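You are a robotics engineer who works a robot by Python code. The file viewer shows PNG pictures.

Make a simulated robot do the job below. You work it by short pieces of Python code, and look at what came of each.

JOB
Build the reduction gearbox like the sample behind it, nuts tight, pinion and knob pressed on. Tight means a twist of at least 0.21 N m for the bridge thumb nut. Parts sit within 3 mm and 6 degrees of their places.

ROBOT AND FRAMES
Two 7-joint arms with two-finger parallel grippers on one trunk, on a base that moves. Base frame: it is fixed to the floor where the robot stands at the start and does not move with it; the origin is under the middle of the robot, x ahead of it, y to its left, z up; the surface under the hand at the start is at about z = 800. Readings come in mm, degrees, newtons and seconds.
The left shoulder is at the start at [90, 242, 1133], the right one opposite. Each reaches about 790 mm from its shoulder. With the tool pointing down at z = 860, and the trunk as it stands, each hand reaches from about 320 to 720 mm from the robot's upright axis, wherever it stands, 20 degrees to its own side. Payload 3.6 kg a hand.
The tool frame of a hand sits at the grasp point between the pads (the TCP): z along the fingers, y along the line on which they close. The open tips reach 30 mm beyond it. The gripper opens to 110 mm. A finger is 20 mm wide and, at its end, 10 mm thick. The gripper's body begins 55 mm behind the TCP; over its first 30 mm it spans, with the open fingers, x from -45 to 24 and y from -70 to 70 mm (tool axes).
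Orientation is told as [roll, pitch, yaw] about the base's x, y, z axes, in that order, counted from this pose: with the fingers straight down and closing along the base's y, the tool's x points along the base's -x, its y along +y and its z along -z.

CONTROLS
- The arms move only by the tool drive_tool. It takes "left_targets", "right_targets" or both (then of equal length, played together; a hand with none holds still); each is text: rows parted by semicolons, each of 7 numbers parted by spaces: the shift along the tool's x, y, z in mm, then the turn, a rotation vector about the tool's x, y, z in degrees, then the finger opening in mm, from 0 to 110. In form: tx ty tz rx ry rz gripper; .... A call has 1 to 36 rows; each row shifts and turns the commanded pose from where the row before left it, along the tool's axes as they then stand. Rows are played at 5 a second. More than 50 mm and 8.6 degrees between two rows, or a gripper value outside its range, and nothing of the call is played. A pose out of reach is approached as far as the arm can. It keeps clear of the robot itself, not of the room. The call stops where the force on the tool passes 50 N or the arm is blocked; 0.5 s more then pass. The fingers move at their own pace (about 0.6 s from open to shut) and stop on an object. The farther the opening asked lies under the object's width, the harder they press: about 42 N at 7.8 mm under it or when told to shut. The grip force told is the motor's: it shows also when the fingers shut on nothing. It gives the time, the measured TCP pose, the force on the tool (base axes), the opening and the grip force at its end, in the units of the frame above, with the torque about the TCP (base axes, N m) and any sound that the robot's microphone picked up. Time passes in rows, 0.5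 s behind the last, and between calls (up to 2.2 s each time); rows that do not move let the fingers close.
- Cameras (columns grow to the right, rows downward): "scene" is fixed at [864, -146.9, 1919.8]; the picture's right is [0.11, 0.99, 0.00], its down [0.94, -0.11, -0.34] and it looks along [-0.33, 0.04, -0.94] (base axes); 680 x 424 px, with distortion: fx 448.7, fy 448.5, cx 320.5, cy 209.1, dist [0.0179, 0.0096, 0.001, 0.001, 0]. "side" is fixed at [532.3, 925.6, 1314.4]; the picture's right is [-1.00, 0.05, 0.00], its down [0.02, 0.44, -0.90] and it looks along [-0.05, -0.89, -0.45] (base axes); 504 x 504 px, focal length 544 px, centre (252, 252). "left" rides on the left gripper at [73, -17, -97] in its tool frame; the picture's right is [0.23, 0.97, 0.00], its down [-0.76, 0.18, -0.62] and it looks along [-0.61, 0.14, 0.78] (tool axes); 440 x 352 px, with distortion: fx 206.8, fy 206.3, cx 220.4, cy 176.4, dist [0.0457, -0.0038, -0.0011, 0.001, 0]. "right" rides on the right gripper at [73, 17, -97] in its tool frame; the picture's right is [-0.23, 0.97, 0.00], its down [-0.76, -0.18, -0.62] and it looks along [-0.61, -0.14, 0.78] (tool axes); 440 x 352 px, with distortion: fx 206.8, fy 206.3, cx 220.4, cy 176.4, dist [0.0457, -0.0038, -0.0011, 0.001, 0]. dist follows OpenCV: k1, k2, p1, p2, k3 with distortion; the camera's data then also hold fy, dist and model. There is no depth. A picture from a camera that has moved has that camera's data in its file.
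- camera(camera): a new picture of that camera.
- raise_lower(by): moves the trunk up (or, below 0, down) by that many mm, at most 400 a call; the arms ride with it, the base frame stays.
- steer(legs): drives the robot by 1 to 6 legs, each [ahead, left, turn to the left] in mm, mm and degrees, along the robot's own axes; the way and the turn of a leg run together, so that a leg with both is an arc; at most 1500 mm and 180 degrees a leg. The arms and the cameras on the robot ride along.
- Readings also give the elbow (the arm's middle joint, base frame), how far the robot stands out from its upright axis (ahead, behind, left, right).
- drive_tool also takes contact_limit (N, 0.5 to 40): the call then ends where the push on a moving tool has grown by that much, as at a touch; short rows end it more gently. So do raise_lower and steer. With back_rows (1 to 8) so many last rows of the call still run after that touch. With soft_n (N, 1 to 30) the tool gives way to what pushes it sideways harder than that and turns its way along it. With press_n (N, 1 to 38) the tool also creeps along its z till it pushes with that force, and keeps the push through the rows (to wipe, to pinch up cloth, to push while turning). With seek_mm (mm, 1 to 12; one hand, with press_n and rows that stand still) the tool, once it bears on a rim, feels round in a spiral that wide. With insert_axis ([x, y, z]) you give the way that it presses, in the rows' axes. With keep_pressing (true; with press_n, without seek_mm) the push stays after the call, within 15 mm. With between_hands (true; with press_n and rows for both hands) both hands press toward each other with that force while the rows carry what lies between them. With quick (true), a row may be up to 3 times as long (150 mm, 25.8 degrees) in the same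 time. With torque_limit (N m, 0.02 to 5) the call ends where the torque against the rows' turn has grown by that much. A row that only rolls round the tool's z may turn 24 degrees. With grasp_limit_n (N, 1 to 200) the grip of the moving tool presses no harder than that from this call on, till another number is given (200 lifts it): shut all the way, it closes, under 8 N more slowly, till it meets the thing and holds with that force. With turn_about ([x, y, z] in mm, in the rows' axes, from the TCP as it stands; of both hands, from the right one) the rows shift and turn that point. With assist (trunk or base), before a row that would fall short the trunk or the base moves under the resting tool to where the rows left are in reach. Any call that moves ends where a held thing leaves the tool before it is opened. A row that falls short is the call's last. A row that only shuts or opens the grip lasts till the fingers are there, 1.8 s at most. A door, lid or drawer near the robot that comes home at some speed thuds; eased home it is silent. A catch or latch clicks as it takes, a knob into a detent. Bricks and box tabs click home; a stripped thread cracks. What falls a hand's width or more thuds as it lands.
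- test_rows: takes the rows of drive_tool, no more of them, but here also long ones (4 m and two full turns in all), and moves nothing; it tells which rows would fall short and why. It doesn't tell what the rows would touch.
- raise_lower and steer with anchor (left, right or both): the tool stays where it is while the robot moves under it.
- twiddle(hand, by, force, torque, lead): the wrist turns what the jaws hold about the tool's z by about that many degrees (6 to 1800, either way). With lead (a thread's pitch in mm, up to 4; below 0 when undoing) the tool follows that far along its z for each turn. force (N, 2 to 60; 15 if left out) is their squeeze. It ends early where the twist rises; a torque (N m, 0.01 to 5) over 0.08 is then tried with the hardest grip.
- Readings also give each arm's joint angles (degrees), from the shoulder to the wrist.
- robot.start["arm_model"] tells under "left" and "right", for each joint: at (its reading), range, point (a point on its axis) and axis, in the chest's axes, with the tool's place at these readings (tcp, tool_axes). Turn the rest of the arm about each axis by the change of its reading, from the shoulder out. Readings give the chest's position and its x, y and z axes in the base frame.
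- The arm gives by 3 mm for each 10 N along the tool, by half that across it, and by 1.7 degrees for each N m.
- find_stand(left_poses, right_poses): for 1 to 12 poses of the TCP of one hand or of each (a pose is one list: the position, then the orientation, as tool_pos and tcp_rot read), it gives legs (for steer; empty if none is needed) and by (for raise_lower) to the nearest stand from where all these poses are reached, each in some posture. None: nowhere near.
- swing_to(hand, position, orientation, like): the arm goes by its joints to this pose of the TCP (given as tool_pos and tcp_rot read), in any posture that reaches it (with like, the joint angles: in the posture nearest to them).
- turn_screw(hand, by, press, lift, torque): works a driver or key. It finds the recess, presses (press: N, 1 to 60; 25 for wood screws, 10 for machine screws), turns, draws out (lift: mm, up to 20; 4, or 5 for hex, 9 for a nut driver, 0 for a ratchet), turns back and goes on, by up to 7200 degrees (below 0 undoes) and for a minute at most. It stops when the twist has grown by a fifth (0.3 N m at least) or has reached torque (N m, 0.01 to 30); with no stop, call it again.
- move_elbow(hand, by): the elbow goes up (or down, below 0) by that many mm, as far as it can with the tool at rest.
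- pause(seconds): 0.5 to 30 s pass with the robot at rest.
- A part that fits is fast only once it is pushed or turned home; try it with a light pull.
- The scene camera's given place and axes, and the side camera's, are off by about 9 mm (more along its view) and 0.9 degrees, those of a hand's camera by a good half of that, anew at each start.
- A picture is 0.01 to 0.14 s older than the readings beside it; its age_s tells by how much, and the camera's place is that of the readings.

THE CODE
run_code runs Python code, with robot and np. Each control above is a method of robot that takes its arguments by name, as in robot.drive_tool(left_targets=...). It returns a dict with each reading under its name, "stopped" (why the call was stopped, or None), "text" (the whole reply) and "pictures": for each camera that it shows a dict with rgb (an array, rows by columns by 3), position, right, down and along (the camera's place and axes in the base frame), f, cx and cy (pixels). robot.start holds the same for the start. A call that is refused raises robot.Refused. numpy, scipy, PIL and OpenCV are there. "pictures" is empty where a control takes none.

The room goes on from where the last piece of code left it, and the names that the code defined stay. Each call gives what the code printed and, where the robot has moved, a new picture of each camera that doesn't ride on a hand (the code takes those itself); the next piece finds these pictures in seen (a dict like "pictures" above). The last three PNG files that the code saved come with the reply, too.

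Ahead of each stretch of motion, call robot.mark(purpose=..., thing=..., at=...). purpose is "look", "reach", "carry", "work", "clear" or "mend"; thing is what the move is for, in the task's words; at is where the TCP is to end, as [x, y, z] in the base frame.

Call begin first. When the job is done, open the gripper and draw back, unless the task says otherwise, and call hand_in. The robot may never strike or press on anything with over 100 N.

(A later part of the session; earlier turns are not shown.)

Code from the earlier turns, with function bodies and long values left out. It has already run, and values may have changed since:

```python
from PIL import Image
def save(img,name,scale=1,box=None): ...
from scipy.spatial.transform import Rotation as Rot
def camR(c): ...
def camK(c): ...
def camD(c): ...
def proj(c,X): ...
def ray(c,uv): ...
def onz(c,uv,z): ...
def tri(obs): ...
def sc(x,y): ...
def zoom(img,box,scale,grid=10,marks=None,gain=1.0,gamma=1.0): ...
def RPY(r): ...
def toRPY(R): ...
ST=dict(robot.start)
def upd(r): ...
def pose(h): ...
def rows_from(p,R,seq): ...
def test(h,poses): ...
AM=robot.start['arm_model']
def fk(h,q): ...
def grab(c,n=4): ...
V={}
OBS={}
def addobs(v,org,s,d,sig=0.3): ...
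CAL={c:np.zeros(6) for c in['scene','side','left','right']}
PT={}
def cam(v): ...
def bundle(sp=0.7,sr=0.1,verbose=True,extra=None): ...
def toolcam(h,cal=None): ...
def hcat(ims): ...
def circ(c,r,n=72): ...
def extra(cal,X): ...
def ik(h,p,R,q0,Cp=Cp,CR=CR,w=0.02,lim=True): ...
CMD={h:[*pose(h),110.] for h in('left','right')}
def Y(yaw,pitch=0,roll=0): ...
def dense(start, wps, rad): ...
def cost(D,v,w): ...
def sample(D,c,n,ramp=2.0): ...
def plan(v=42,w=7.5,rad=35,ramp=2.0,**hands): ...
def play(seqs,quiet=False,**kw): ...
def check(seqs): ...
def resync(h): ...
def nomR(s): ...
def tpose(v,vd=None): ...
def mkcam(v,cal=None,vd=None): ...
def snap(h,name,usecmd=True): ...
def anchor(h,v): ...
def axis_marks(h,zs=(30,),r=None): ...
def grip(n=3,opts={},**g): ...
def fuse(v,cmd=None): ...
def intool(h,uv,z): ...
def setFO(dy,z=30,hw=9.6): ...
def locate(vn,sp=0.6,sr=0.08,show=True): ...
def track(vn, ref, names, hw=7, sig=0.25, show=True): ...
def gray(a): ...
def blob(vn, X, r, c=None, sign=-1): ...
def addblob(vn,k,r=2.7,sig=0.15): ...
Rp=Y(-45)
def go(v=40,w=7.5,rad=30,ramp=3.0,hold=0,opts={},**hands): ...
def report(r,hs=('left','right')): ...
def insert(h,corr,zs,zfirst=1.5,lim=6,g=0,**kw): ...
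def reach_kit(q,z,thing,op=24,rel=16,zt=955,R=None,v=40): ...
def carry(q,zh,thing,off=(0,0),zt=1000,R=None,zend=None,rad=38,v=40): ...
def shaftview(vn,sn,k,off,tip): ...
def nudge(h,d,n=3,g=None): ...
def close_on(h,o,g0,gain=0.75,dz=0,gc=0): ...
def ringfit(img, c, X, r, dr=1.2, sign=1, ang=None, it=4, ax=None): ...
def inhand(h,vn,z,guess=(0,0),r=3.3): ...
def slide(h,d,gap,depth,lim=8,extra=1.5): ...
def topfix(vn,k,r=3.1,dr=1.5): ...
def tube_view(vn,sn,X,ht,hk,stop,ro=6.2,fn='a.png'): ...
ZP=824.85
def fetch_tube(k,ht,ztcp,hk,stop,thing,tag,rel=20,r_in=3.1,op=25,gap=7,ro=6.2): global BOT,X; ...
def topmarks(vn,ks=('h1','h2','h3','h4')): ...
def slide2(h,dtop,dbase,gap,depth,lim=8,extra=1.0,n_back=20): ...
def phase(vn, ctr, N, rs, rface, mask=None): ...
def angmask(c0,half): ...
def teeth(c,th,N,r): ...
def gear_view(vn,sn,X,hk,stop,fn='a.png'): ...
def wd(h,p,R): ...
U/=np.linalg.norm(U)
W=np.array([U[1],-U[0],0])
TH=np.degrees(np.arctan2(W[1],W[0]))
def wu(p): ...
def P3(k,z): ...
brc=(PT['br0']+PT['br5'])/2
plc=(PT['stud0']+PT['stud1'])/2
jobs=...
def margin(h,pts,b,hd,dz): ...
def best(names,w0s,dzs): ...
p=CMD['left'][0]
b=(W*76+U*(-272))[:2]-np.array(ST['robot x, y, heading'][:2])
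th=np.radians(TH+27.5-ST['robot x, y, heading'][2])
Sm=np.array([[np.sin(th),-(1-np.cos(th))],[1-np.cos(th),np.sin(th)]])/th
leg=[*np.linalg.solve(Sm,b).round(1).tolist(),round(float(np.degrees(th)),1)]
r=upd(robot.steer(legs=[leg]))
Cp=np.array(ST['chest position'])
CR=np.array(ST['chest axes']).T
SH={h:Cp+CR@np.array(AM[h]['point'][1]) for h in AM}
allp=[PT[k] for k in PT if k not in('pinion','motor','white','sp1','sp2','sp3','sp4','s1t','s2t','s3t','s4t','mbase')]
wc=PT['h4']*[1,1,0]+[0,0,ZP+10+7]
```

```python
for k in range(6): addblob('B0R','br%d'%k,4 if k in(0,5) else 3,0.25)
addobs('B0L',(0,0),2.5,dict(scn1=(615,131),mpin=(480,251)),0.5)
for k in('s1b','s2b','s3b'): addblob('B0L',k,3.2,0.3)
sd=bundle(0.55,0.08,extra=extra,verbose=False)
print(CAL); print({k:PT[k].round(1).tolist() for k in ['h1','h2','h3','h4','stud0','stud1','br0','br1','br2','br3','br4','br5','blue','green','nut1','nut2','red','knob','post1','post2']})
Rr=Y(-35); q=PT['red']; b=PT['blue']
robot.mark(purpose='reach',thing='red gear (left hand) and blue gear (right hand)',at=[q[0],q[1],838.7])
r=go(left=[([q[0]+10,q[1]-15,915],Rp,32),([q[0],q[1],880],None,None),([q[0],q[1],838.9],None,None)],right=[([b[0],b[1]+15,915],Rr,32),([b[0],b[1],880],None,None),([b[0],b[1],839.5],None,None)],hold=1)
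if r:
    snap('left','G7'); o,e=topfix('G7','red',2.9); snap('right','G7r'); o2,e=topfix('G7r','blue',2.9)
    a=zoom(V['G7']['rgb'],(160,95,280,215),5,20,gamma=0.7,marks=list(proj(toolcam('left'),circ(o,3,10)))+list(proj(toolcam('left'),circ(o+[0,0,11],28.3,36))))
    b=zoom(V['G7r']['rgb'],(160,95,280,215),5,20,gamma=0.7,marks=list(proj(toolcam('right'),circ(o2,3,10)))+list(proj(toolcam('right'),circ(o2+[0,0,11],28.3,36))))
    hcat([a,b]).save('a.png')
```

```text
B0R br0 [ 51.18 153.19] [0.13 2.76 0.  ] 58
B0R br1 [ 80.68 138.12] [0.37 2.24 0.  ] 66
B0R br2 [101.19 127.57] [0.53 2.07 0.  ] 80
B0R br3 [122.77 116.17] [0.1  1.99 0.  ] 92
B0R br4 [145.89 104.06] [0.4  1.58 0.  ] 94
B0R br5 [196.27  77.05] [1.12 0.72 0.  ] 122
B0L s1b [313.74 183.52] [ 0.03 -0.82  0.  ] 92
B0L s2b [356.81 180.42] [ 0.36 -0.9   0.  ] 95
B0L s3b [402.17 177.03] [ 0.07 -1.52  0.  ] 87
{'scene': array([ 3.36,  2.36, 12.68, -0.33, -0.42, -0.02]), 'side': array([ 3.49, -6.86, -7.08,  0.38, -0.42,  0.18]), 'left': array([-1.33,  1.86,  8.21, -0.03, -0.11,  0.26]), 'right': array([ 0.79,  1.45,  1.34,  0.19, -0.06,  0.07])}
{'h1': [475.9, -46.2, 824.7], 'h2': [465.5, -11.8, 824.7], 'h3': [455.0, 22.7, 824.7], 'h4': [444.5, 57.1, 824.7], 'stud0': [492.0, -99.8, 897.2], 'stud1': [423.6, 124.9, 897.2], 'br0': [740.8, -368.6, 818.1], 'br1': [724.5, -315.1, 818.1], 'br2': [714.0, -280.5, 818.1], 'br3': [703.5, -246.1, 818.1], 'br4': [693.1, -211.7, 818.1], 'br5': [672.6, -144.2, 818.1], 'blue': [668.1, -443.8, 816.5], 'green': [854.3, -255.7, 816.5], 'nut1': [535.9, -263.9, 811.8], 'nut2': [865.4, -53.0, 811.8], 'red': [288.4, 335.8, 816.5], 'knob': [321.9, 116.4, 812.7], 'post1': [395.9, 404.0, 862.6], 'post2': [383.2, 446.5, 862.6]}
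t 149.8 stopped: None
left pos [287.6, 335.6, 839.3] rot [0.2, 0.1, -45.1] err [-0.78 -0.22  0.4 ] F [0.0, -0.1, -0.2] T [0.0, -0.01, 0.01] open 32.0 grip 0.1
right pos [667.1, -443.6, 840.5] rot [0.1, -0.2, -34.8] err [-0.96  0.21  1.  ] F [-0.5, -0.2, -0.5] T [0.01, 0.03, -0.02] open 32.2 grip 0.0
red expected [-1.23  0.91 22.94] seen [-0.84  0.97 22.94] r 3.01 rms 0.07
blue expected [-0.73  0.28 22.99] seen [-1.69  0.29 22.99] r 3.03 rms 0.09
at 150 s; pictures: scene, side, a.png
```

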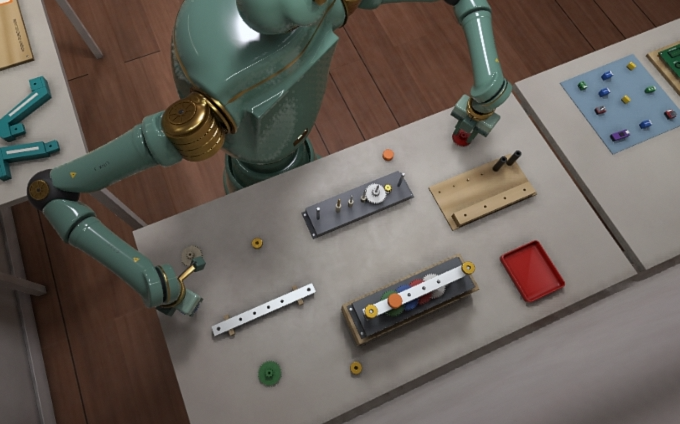

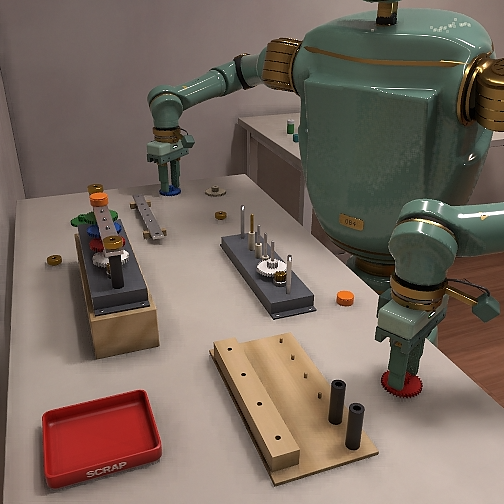

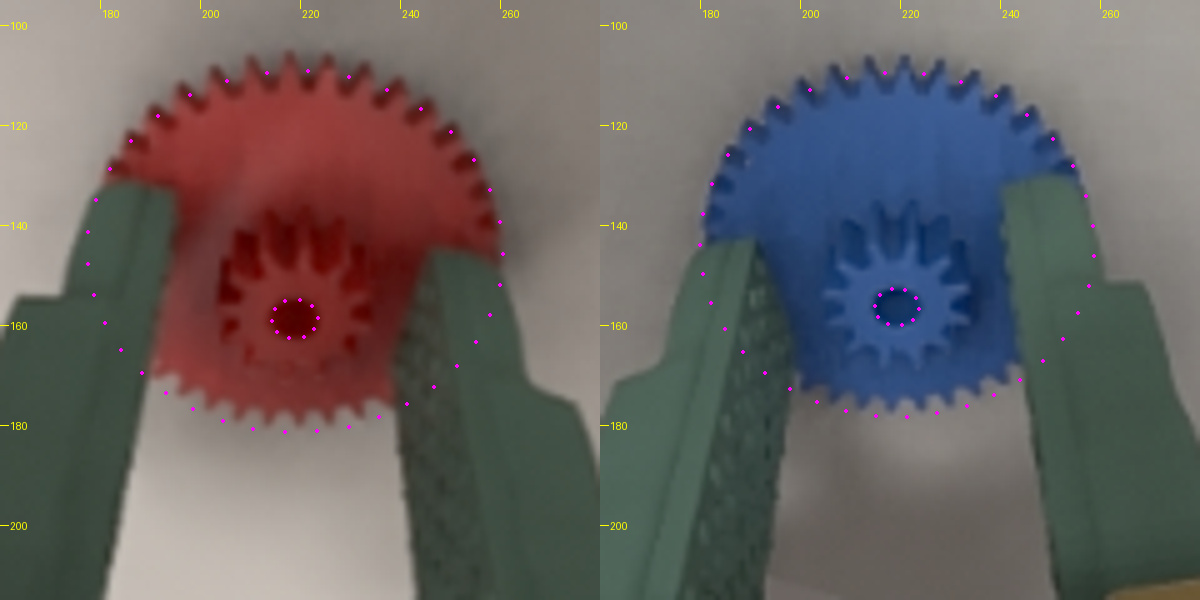

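```python
seq={}
for h,oo in(('left',o),('right',o2)):
    p,R,_=CMD[h]; d=R@np.array([oo[0],oo[1],0])*0.7+[0,0,-1.5]
    seq[h]=[(p+d*0.7,R,30),(p+d,R,26),(p+d,R,0),(p+d,R,0),(p+d,R,0)]
r=play(seq)
GH=17.7; GX={}
def gear_in_hand(h,vn,guess=(0,0)):
    tp,tR=tpose(vn); ZT=tp[2]-816.7; X=inhand(h,vn,ZT,guess,3.0); yaw=toRPY(tR)[2]
    wc=tp+tR@(X+[0,0,11.8]); a0=180+yaw
    pw=[phase(vn,wc,36,[26.4,26.9,27.4],23.5,angmask(a,hw)) for a,hw in((a0,55),(a0+180,12))]
    ph=phase(vn,tp+tR@X,12,[8.8,9.3,9.8],5.5,lambda a:angmask(a0,40)(a))
    print(h,'yaw %.2f'%yaw,'wheel',np.round(pw,2).tolist(),'hub',np.round(ph,2))
    im=zoom(V[vn]['rgb'],(170,100,270,190),6,gamma=0.7,marks=proj(cam(vn),teeth(wc,pw[0][0],36,27.6)+teeth(tp+tR@X,ph[0],12,9.7)+list(tp+circ(X,3,8)@tR.T)))
    return X,yaw,pw[0][0],ph[0],im
snap('left','G8'); snap('right','G8r')
GX['red']=gear_in_hand('left','G8'); GX['blue']=gear_in_hand('right','G8r',(-0.5,0))
hcat([GX['red'][4],GX['blue'][4]]).save('a.png')
locate('B0L'); wc=PT['h4']*[1,1,0]+[0,0,ZP+10+6]
print(phase('B0L',wc,36,[26.6,27.1,27.6],23.5),phase('B0L',wc+[0,0,11.7],12,[8.8,9.3,9.8],5.5),phase('G6',wc,36,[26.6,27.1,27.6],23.5),phase('G6',wc+[0,0,11.7],12,[8.8,9.3,9.8],5.5))
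for vn in('G6','B0L'):
    u=proj(cam(vn),wc+[0,0,11.7])[0]
    zoom(V[vn]['rgb'],(u[0]-18,u[1]-18,u[0]+18,u[1]+18),12,marks=proj(cam(vn),teeth(wc+[0,0,11.7],16.3,12,9.7))).save(vn+'.tmp','PNG')
hcat([Image.open('G6.tmp'),Image.open('B0L.tmp')]).save('b.png')
```

```text
t 151.2 stopped: None
left pos [287.9, 335.5, 839.4] rot [0.2, 0.1, -45.1] err [-1.38 -0.38  2.  ] F [-0.2, -0.5, -0.5] T [-0.02, -0.01, 0.04] open 14.5 grip 41.8
right pos [667.0, -444.7, 838.5] rot [0.1, -0.1, -34.8] err [-2.15 -0.38  0.5 ] F [0.2, 0.6, 2.1] T [0.04, -0.01, 0.01] open 15.4 grip 41.5
in hand [-0.45  0.13 22.4 ] r 3.12 rms 0.17
left yaw -45.07 wheel [[9.76, 0.76], [9.72, 0.76]] hub [21.32  0.77]
in hand [-0.29 -0.09 21.8 ] r 3.12 rms 0.10
right yaw -34.89 wheel [[9.74, 0.75], [9.25, 0.64]] hub [0.25 0.74]
B0L vd [-0.28  0.14  0.38  0.04  0.01  0.02] res [[0.3, -0.0], [-0.4, 0.0], [-0.0, 0.0], [0.0, -0.1], [0.1, 0.1]] 
  pose [428.93 118.97 975.53] [ 0.22 -0.08 -2.18] sd [0.31 0.33 0.41]
(np.float64(5.733366424294787), np.float64(0.5883101223605066)) (np.float64(14.805825706967797), np.float64(0.5261839790972817)) (np.float64(5.5432894219709965), np.float64(0.4797027808409019)) (np.float64(13.507259060285973), np.float64(0.5437968860358698))
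at 151 s; pictures: scene, side, a.png, b.png
```

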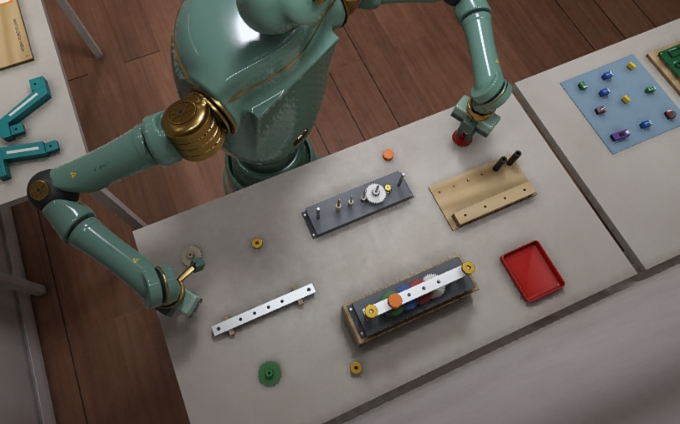

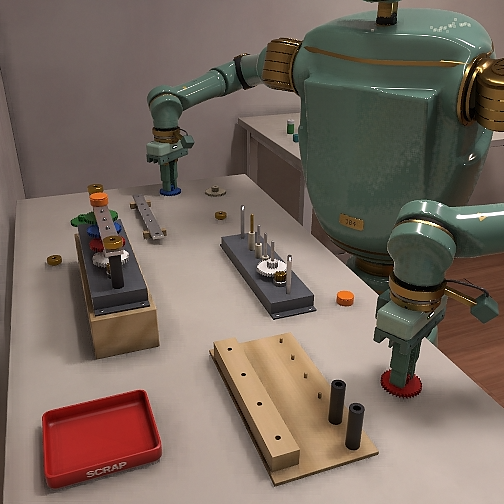

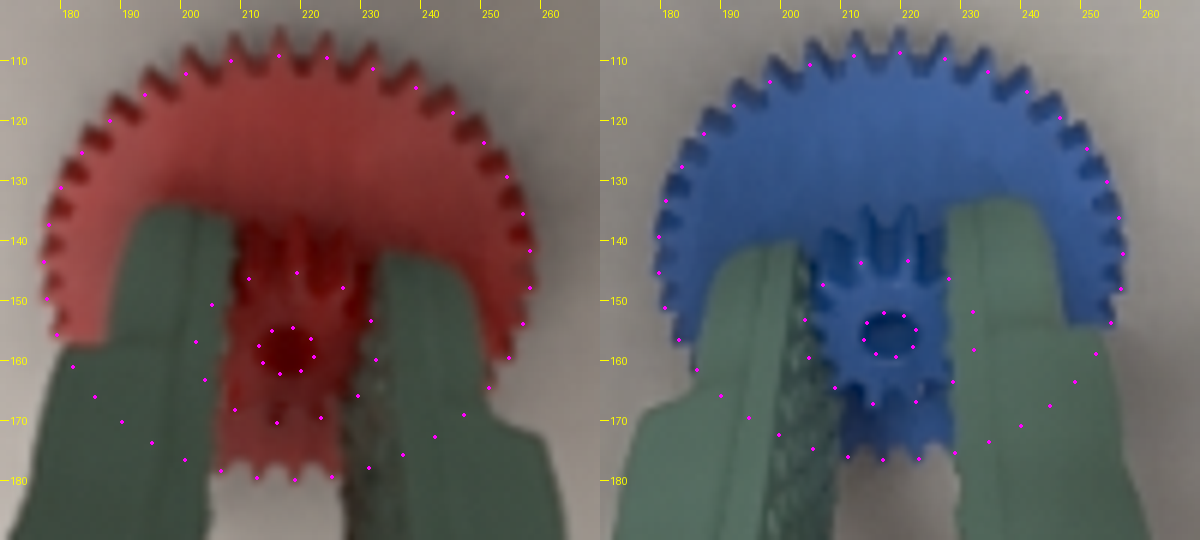

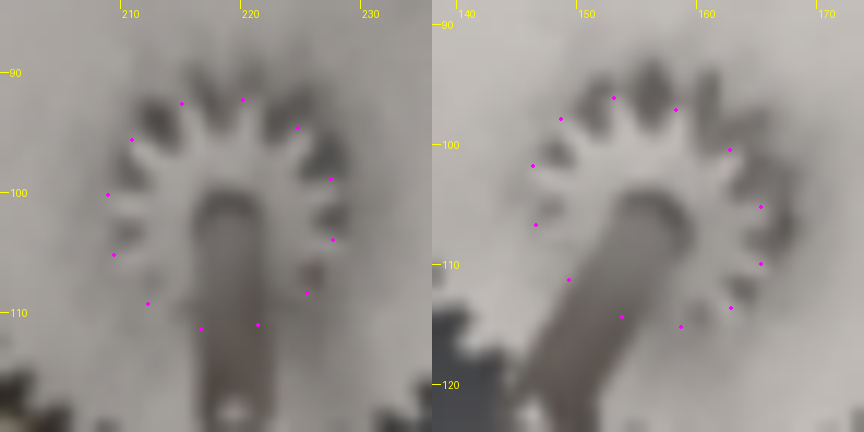

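```python
ZP=824.75
X=GX['red'][0]; BOT=X[2]+GH; Rg=Y(-42.5)
t=PT['h3']-Rg@(X*[1,1,0]); p=CMD['left'][0]; pr=CMD['right'][0]
robot.mark(purpose='carry',thing='red gear',at=[t[0],t[1],ZP+19+BOT])
r=go(left=[([p[0],p[1],900],None,None),([380,170,972],None,None),([t[0],t[1],972],Rg,None),([t[0],t[1],890.6+BOT+6],None,None)],
     right=[([pr[0],pr[1],900],None,None),([645,-235,960],Y(-34.4),None)],hold=2,rad=[35,60,28])
snap('left','G9'); snap('side','G9s')
track('G9','G3',['stud1','pcf1','scf1']); track('G9','G6',['mpin'])
tp,tR=locate('G9') if OBS['G9'] else tpose('G9')
X=inhand('left','G9',X[2],X[:2],3.0)
gear_view('G9','G9s',X,'h3',890.6)
```

```text
t 154.9 stopped: None
left pos [455.1, 23.4, 936.8] rot [-0.1, 0.0, -42.6] err [0.54 0.46 0.1 ] F [0.5, 0.6, 0.2] T [-0.01, 0.0, 0.0] open 14.5 grip 41.9
right pos [642.7, -234.9, 961.4] rot [-0.2, -0.2, -34.5] err [-2.3  0.1  1.4] F [0.6, 0.3, 0.1] T [0.0, -0.03, 0.0] open 15.4 grip 41.5
pcf1 [-1.27  0.82] 0.99; 
mpin [-1.37  0.23] 0.88; 
G9 vd [0.18 0.78 0.11 0.02 0.01 0.03] res [[-0.1, -0.2], [0.2, 0.2]] 
  pose [455.09  24.45 936.69] [  0.03   0.01 -42.49] sd [0.24 0.23 0.47]
in hand [-0.58  0.17 22.4 ] r 3.05 rms 0.12
shaft top - part, tool axes [-0.5  -1.54  5.98]
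at 155 s; pictures: scene, side, a.png
```

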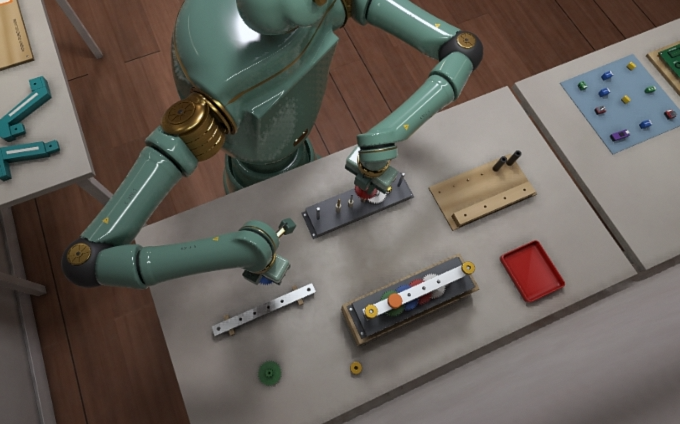

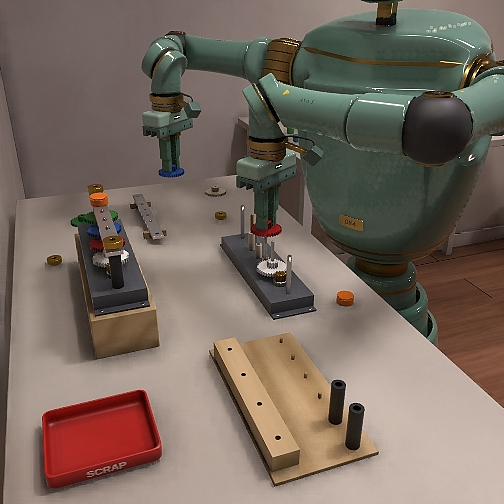

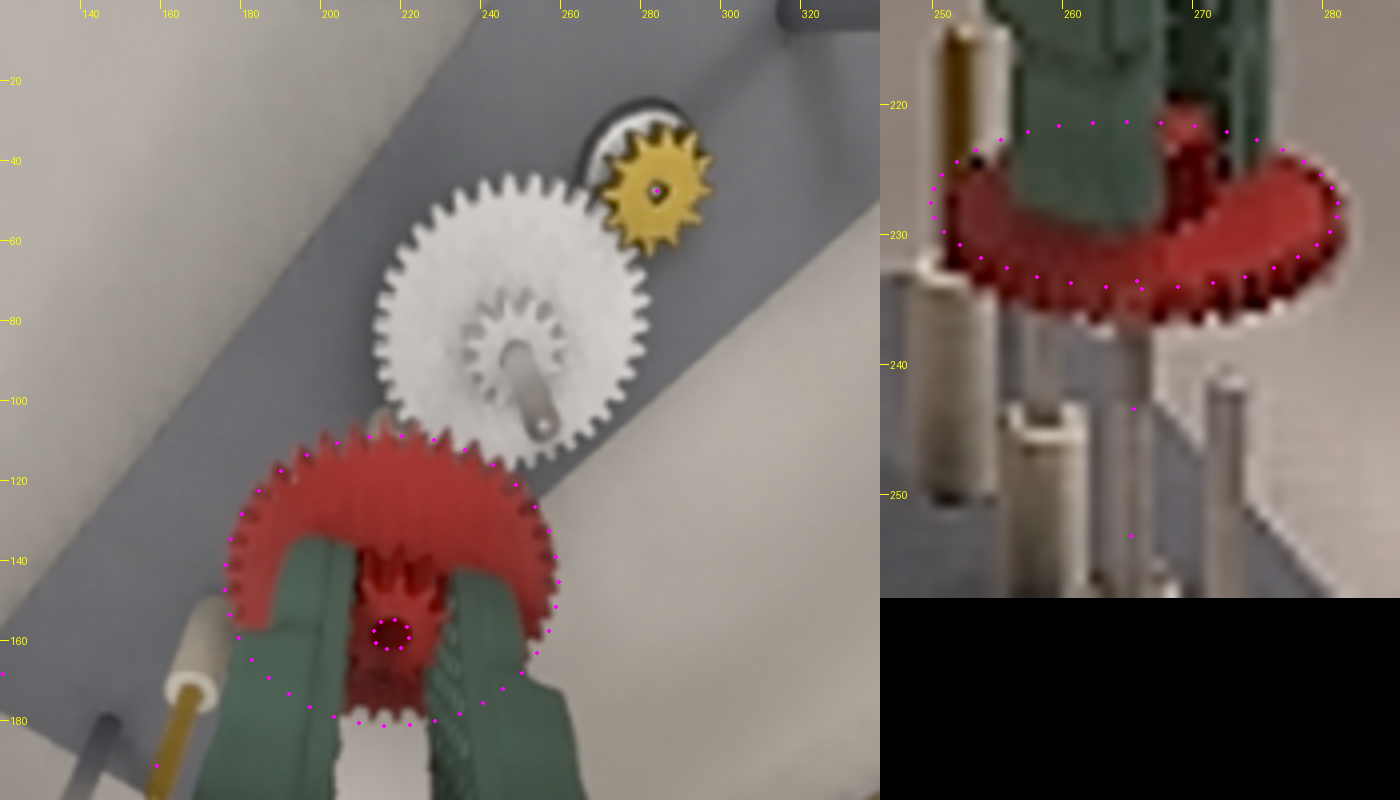

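```python
zoom(V['B0L']['rgb'],(5,95,175,145),8,gamma=0.8,marks=topmarks('B0L')).save('a.png')
```

```text
at 155 s; pictures: a.png
```

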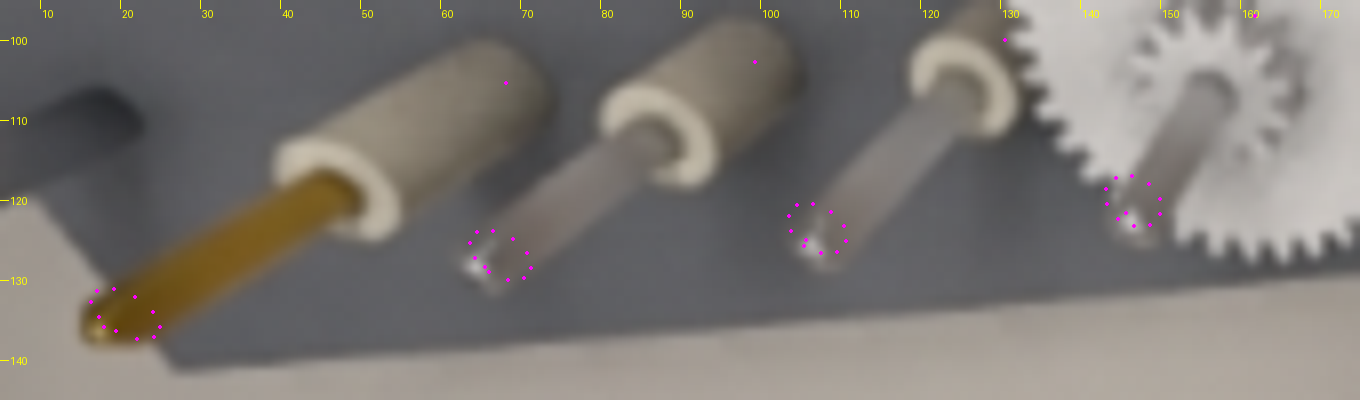

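```python
r=slide2('left',tR@np.array([-0.4,-0.8,0]),tR@np.array([-0.45,-1.3,0]),6.0,46.85,lim=7)
print(ZP+19+BOT)
snap('left','G10')
zoom(V['G10']['rgb'],(160,50,310,200),5,20,gamma=0.7).save('a.png')
```

```text
t 158.0 stopped: None
left pos [453.7, 20.8, 884.6] rot [0.2, 0.0, -42.5] err [-0.31 -0.88  1.75] F [2.4, 0.6, 1.0] T [0.01, -0.05, 0.03] open 14.5 grip 41.8
883.8542186124677
at 158 s; pictures: scene, side, a.png
```

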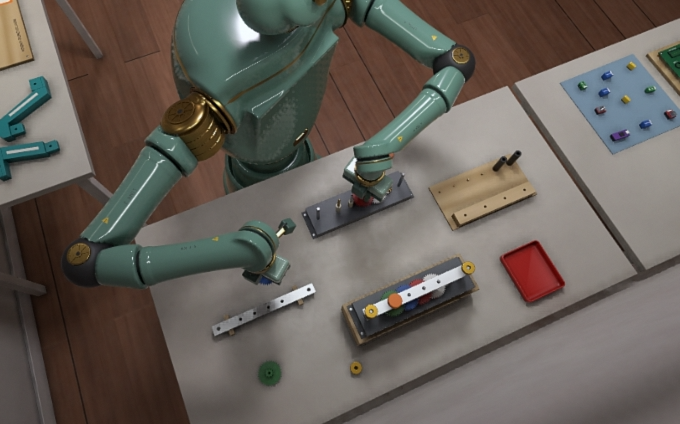

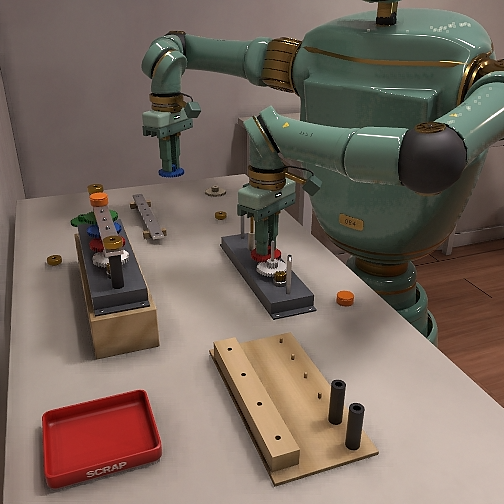

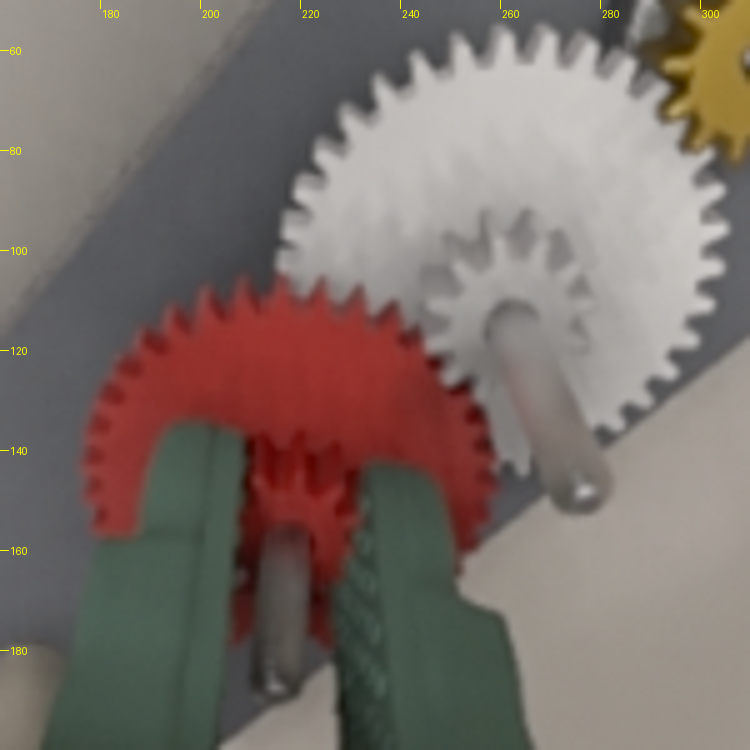

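```python
robot.mark(purpose='clear',thing='red gear',at=[454,22,955])
r=grip(n=1,left=25,opts=dict(quiet=True))
CMD['right'][0]=CMD['right'][0]+[-1.2,0,0.8]
X=GX['blue'][0]; BOT=X[2]+GH; Rb=Y(-34.4)
t=PT['h2']-Rb@(X*[1,1,0]); p=CMD['left'][0]; q=PT['post1']
robot.mark(purpose='carry',thing='blue gear (right hand); left hand reaches the post',at=[t[0],t[1],ZP+28+BOT])
r=go(left=[([p[0],p[1],958],None,None),([q[0],q[1],945],Rp,30),([q[0],q[1],863],None,None)],
     right=[([t[0],t[1],968],Rb,None),([t[0],t[1],890.6+BOT+7],None,None)],hold=2,rad=26)
snap('right','G11'); snap('side','G11s')
track('G11','G9',['pcf1','mpin'])
tp,tR=locate('G11') if OBS['G11'] else tpose('G11')
X=inhand('right','G11',X[2],X[:2],3.0)
gear_view('G11','G11s',X,'h2',890.6)
```

```text
t 162.7 stopped: None
left pos [392.5, 405.9, 862.6] rot [0.1, -0.1, -44.9] err [-3.37  1.85 -0.4 ] F [0.5, 0.3, -0.3] T [0.01, 0.0, 0.0] open 30.0 grip 0.2
right pos [466.5, -10.4, 937.7] rot [0.1, 0.2, -34.5] err [1.17 1.12 0.6 ] F [0.2, -0.6, 0.5] T [-0.03, 0.0, 0.01] open 15.4 grip 42.3

in hand [-0.33 -0.07 21.8 ] r 2.97 rms 0.08
shaft top - part, tool axes [ 0.78 -1.77  6.52]
at 163 s; pictures: scene, side, a.png
```

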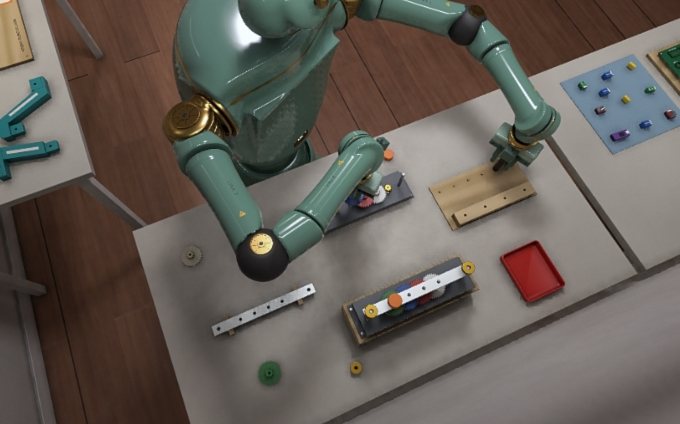

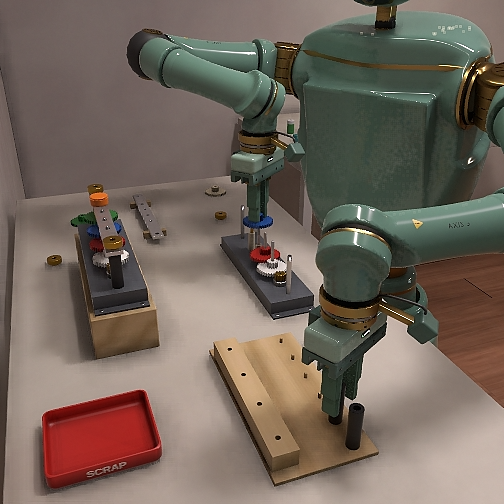

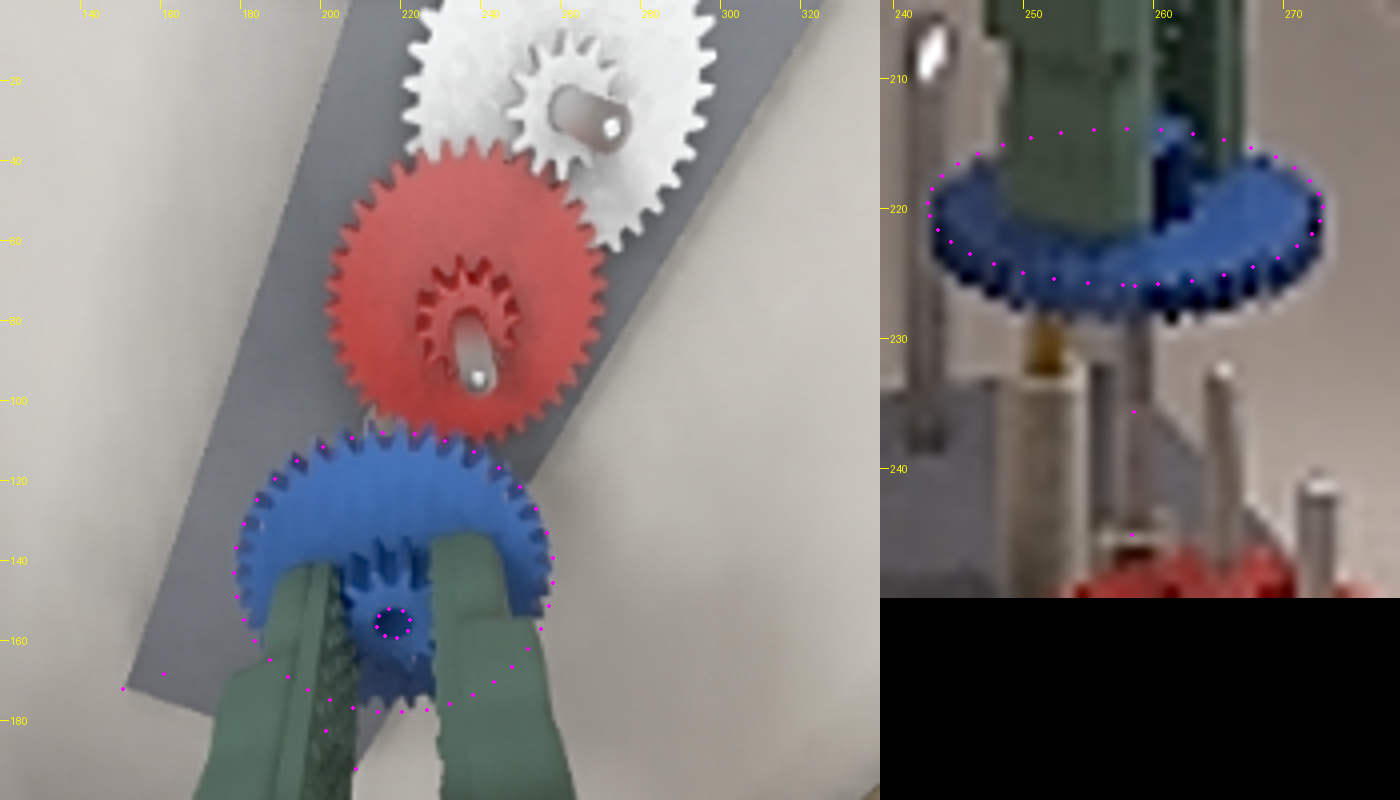

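```python
def meshturn(vn,hk,zb,wheel_now):
    wc=PT[hk]*[1,1,0]+[0,0,ZP+zb+6]; yaw=toRPY(tpose(vn)[1])[2]
    pw=phase(vn,wc,36,[26.4,26.9,27.4],23.5); ph=phase(vn,wc+[0,0,11.7],12,[8.8,9.3,9.8],5.5)
    hub=ph[0]+((pw[0]-ph[0]+5)%10-5)
    fA=(hub-(TH+270))/30; need=(TH+90+(0.5-fA)*10)%10; turn=(need-wheel_now+5)%10-5
    print('wheel',np.round(pw,2),'hub',np.round(ph,2),'need %.2f now %.2f turn %.2f'%(need,wheel_now%10,turn)); return turn
yaw=toRPY(tR)[2]
turn=meshturn('G11','h3',19,9.55+yaw-GX['blue'][1])
def slide2(h,dtop,dbase,gap,depth,lim=8,extra=1.0,n_back=20,turn=0):
    p,R,g=CMD[h]
    zs=[min(1,gap/3),max(gap-1.5,gap/2),gap+1,gap+4]+list(np.linspace(gap+4,gap+depth-3,int(np.ceil((depth-7)/5))+1)[1:])+[gap+depth-0.5,gap+depth+extra]
    seq=[]
    for z in zs:
        f=np.clip((z-gap-4)/n_back,0,1); d=np.array(dtop)*(1-f)+np.array(dbase)*f
        seq.append((p+[d[0],d[1],-z],Rot.from_euler('z',turn*min(1,z/(gap+4)),degrees=True).as_matrix()@R,g))
    return play({h:seq},contact_limit=lim)
d=tR@np.array([1.0,-1.5,0])*0.8
r=slide2('right',d,d,6.5,37.85,lim=7,turn=turn if abs(turn)<2.5 else 0)
print(ZP+28+BOT)
snap('right','G12')
zoom(V['G12']['rgb'],(160,50,310,200),4,20,gamma=0.7).save('a.png')
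```

```text
wheel [1.9  0.62] hub [19.55  0.62] need 0.18 now 9.87 turn 0.31
t 165.7 stopped: None
right pos [464.8, -11.1, 893.0] rot [-0.1, 0.2, -34.1] err [0.81 0.95 1.25] F [0.2, 0.6, -0.6] T [-0.05, 0.04, 0.01] open 15.4 grip 42.3
892.2536639415805
at 166 s; pictures: scene, side, a.png
```

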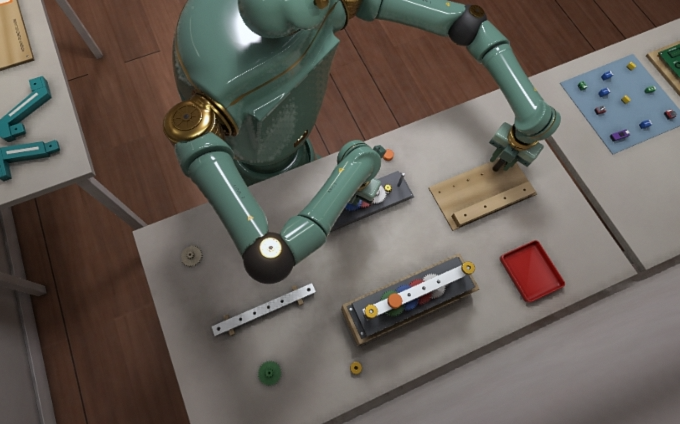

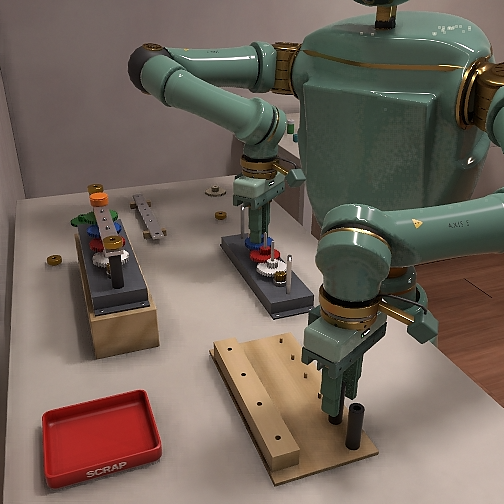

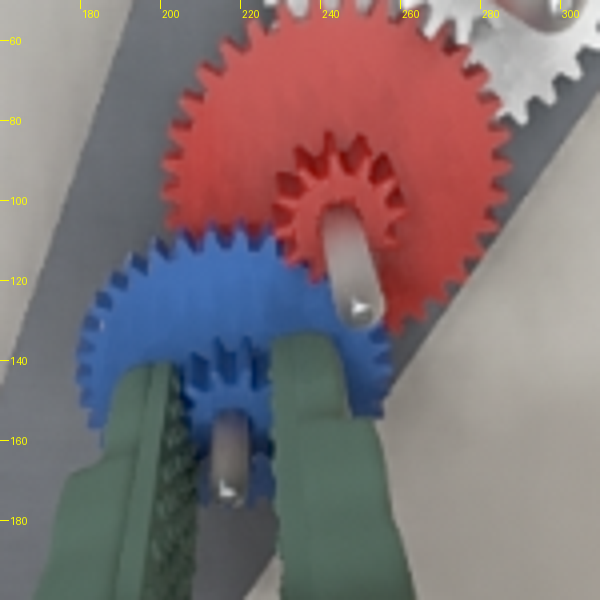

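```python
robot.mark(purpose='clear',thing='blue gear',at=[465,-11,955])
r=grip(n=1,right=25,opts=dict(quiet=True))
p=CMD['right'][0]; q=PT['green']
robot.mark(purpose='reach',thing='green gear',at=[q[0],q[1],838.7])
r=go(right=[([p[0],p[1],962],None,None),([650,-150,955],None,None),([q[0]-5,q[1]+5,890],Rr,32),([q[0],q[1],838.7],None,None)],rad=[26,80,30],hold=1)
snap('left','P0',False); o,e=topfix('P0','post1',4.2)
a=zoom(V['P0']['rgb'],(160,105,280,215),5,20,gamma=0.5,marks=list(proj(toolcam('left'),circ(o,4.2,10)))+list(proj(toolcam('left'),circ(o,8,16)))+list(proj(toolcam('left'),circ(o+[0,0,57.7],8,16))))
if r:
    snap('right','G13'); o2,e=topfix('G13','green',3.0)
    b=zoom(V['G13']['rgb'],(160,95,280,205),5,20,gamma=0.7,marks=list(proj(toolcam('right'),circ(o2,3,10)))+list(proj(toolcam('right'),circ(o2+[0,0,11.8],28.3,36))))
    hcat([a,b]).save('a.png')
```

```text
t 170.3 stopped: None
right pos [854.5, -256.9, 840.9] rot [-0.1, -0.1, -35.0] err [ 0.16 -1.19  2.2 ] F [-0.4, -0.3, -0.1] T [-0.01, -0.01, 0.04] open 31.2 grip 0.1
post1 expected [-3.02  0.6  -0.05] seen [-1.91  1.53 -0.05] r 4.14 rms 0.14
green expected [-0.06  0.87 24.19] seen [-1.08  0.19 24.19] r 3.03 rms 0.10
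at 170 s; pictures: scene, side, a.png
```

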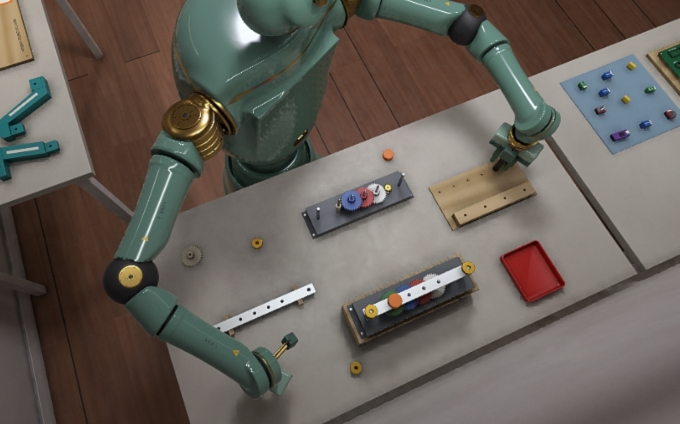

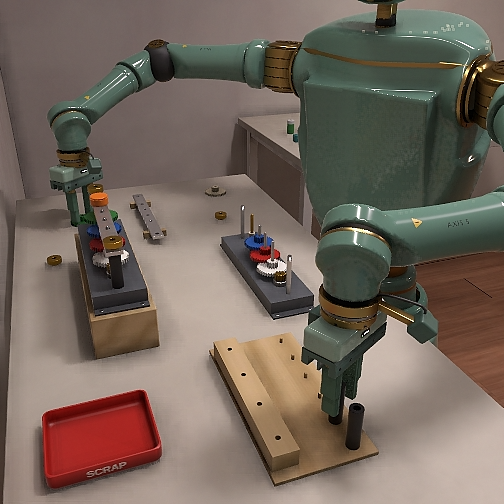

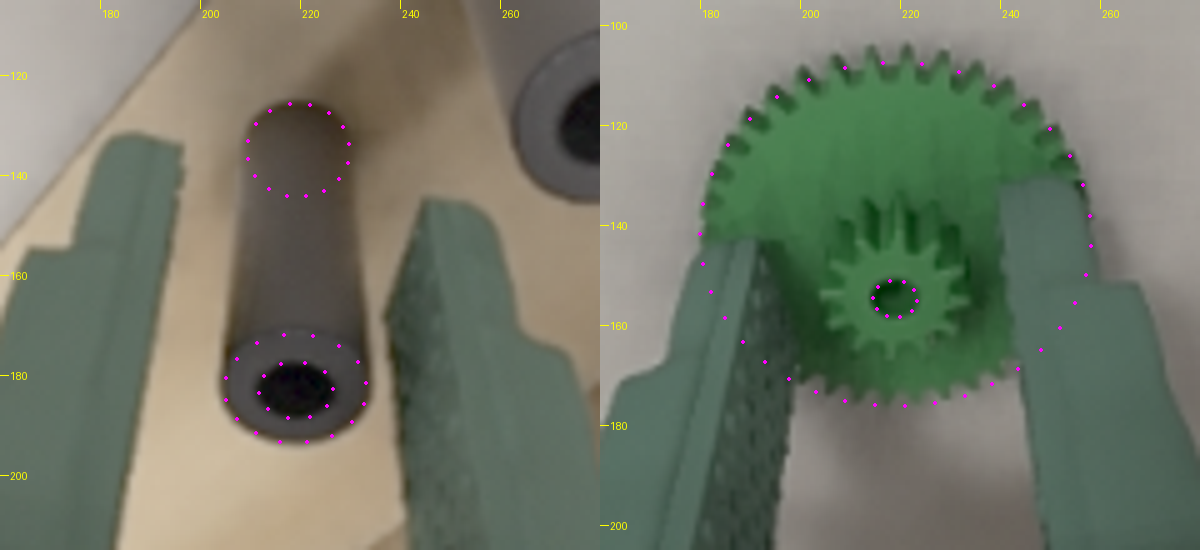

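```python
seq={}
for h,oo,dz,g0 in(('left',o,0,27),('right',o2,-2.0,30)):
    p,R,_=CMD[h]; d=R@np.array([oo[0],oo[1],0])*0.75+[0,0,dz]
    seq[h]=[(p+d*0.7,R,g0),(p+d,R,g0-4),(p+d,R,0),(p+d,R,0),(p+d,R,0)]
r=play(seq)
snap('left','P1'); snap('right','G14')
GX['green']=gear_in_hand('right','G14',(-0.3,0))
tp,tR=tpose('P1'); XP=inhand('left','P1',tp[2]-862.6,(-0.4,0),4.15)
a=zoom(V['P1']['rgb'],(185,110,255,200),6,20,gamma=0.5,marks=list(proj(toolcam('left'),circ(XP,4.2,10)))+list(proj(toolcam('left'),circ(XP,8.5,16)))+list(proj(toolcam('left'),circ(XP+[0,0,57.7],8.5,16))))
hcat([a,GX['green'][4]]).save('a.png')
```

```text
t 171.8 stopped: None
left pos [395.7, 406.1, 864.1] rot [0.1, -0.1, -44.9] err [-2.    2.26  1.1 ] F [-0.9, 0.4, 1.4] T [0.02, 0.0, -0.01] open 16.4 grip 41.8
right pos [854.3, -257.0, 837.0] rot [-0.2, -0.1, -35.0] err [-0.78 -0.95  0.3 ] F [-0.2, 0.4, 0.8] T [0.0, -0.01, 0.0] open 14.7 grip 41.8
in hand [ 0.69  0.02 19.96] r 3.05 rms 0.08
right yaw -34.93 wheel [[9.17, 0.73], [7.3, 0.41]] hub [11.37  0.65]
in hand [-0.45  0.16  1.78] r 4.37 rms 0.19
at 172 s; pictures: scene, side, a.png
```

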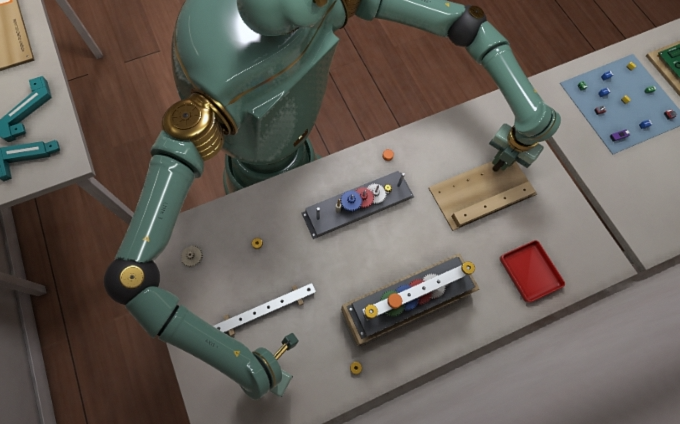

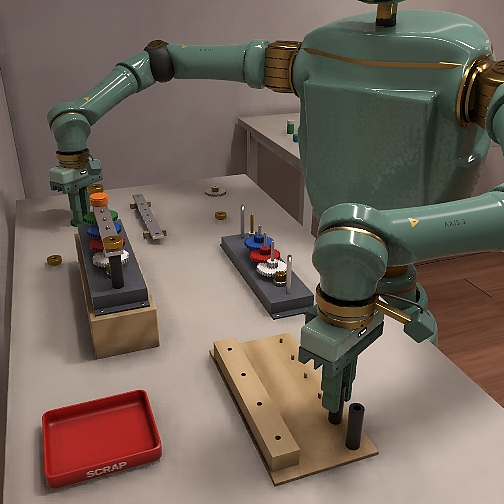

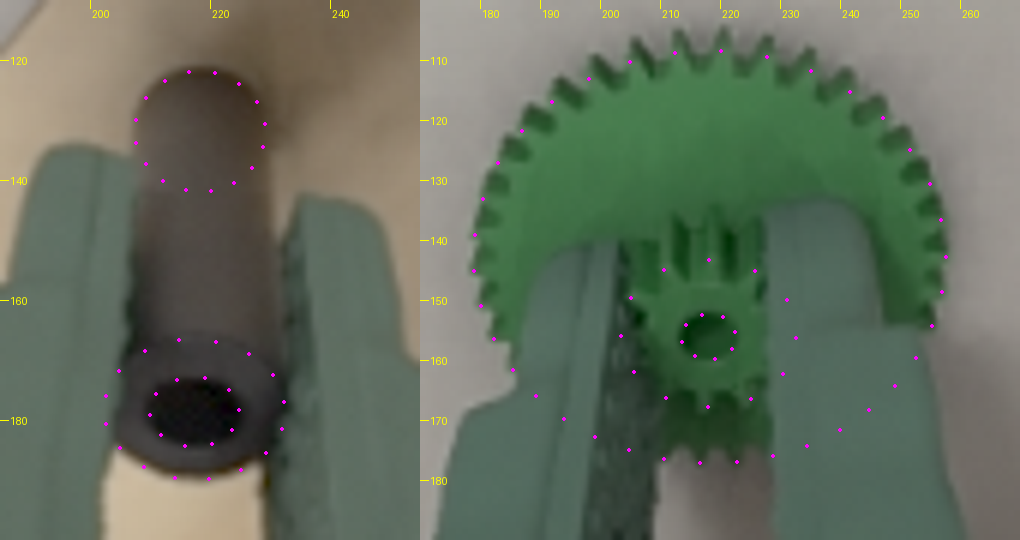

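```python
X=inhand('right','G14',20.5,(0.4,0),3.0); BOT=X[2]+GH; Rb=Y(-36.3)
CMD['right'][0]=CMD['right'][0]+[0.3,0,0.6]
CMD['left'][0]=CMD['left'][0]+[-1,0.8,0.3]
t=PT['h1']-Rb@(X*[1,1,0]); p=CMD['right'][0]; pl=CMD['left'][0]
robot.mark(purpose='carry',thing='green gear',at=[t[0],t[1],ZP+37+BOT])
r=go(right=[([p[0],p[1],890],None,None),([660,-185,965],None,None),([t[0],t[1],978],Rb,None),([t[0],t[1],899+BOT+7],None,None)],
     left=[([pl[0],pl[1],925],None,None),([405,300,975],None,None)],hold=2,rad=[30,80,26])
snap('right','G15'); snap('side','G15s')
tp,tR=tpose('G15')
X=inhand('right','G15',X[2],X[:2],3.0)
gear_view('G15','G15s',X,'h1',899)
turn=meshturn('G15','h2',28,8.8+toRPY(tR)[2]-GX['green'][1])
```

```text
in hand [ 0.35 -0.08 20.5 ] r 3.06 rms 0.08
t 175.8 stopped: None
right pos [475.9, -45.0, 944.7] rot [-0.1, 0.3, -36.4] err [-0.36  1.37  0.5 ] F [0.2, 0.1, -0.5] T [-0.04, 0.0, 0.01] open 14.7 grip 42.0
left pos [404.0, 300.4, 976.1] rot [0.1, -0.1, -44.9] err [-1.   0.4  1.1] F [0.6, -0.1, 0.3] T [0.01, -0.02, -0.03] open 16.4 grip 42.0
in hand [ 0.36 -0.01 20.5 ] r 2.99 rms 0.09
shaft top - part, tool axes [-1.39 -1.74  7.25]
wheel [4.74 0.32] hub [12.59  0.3 ] need 2.56 now 7.31 turn -4.75
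at 176 s; pictures: scene, side, a.png
```

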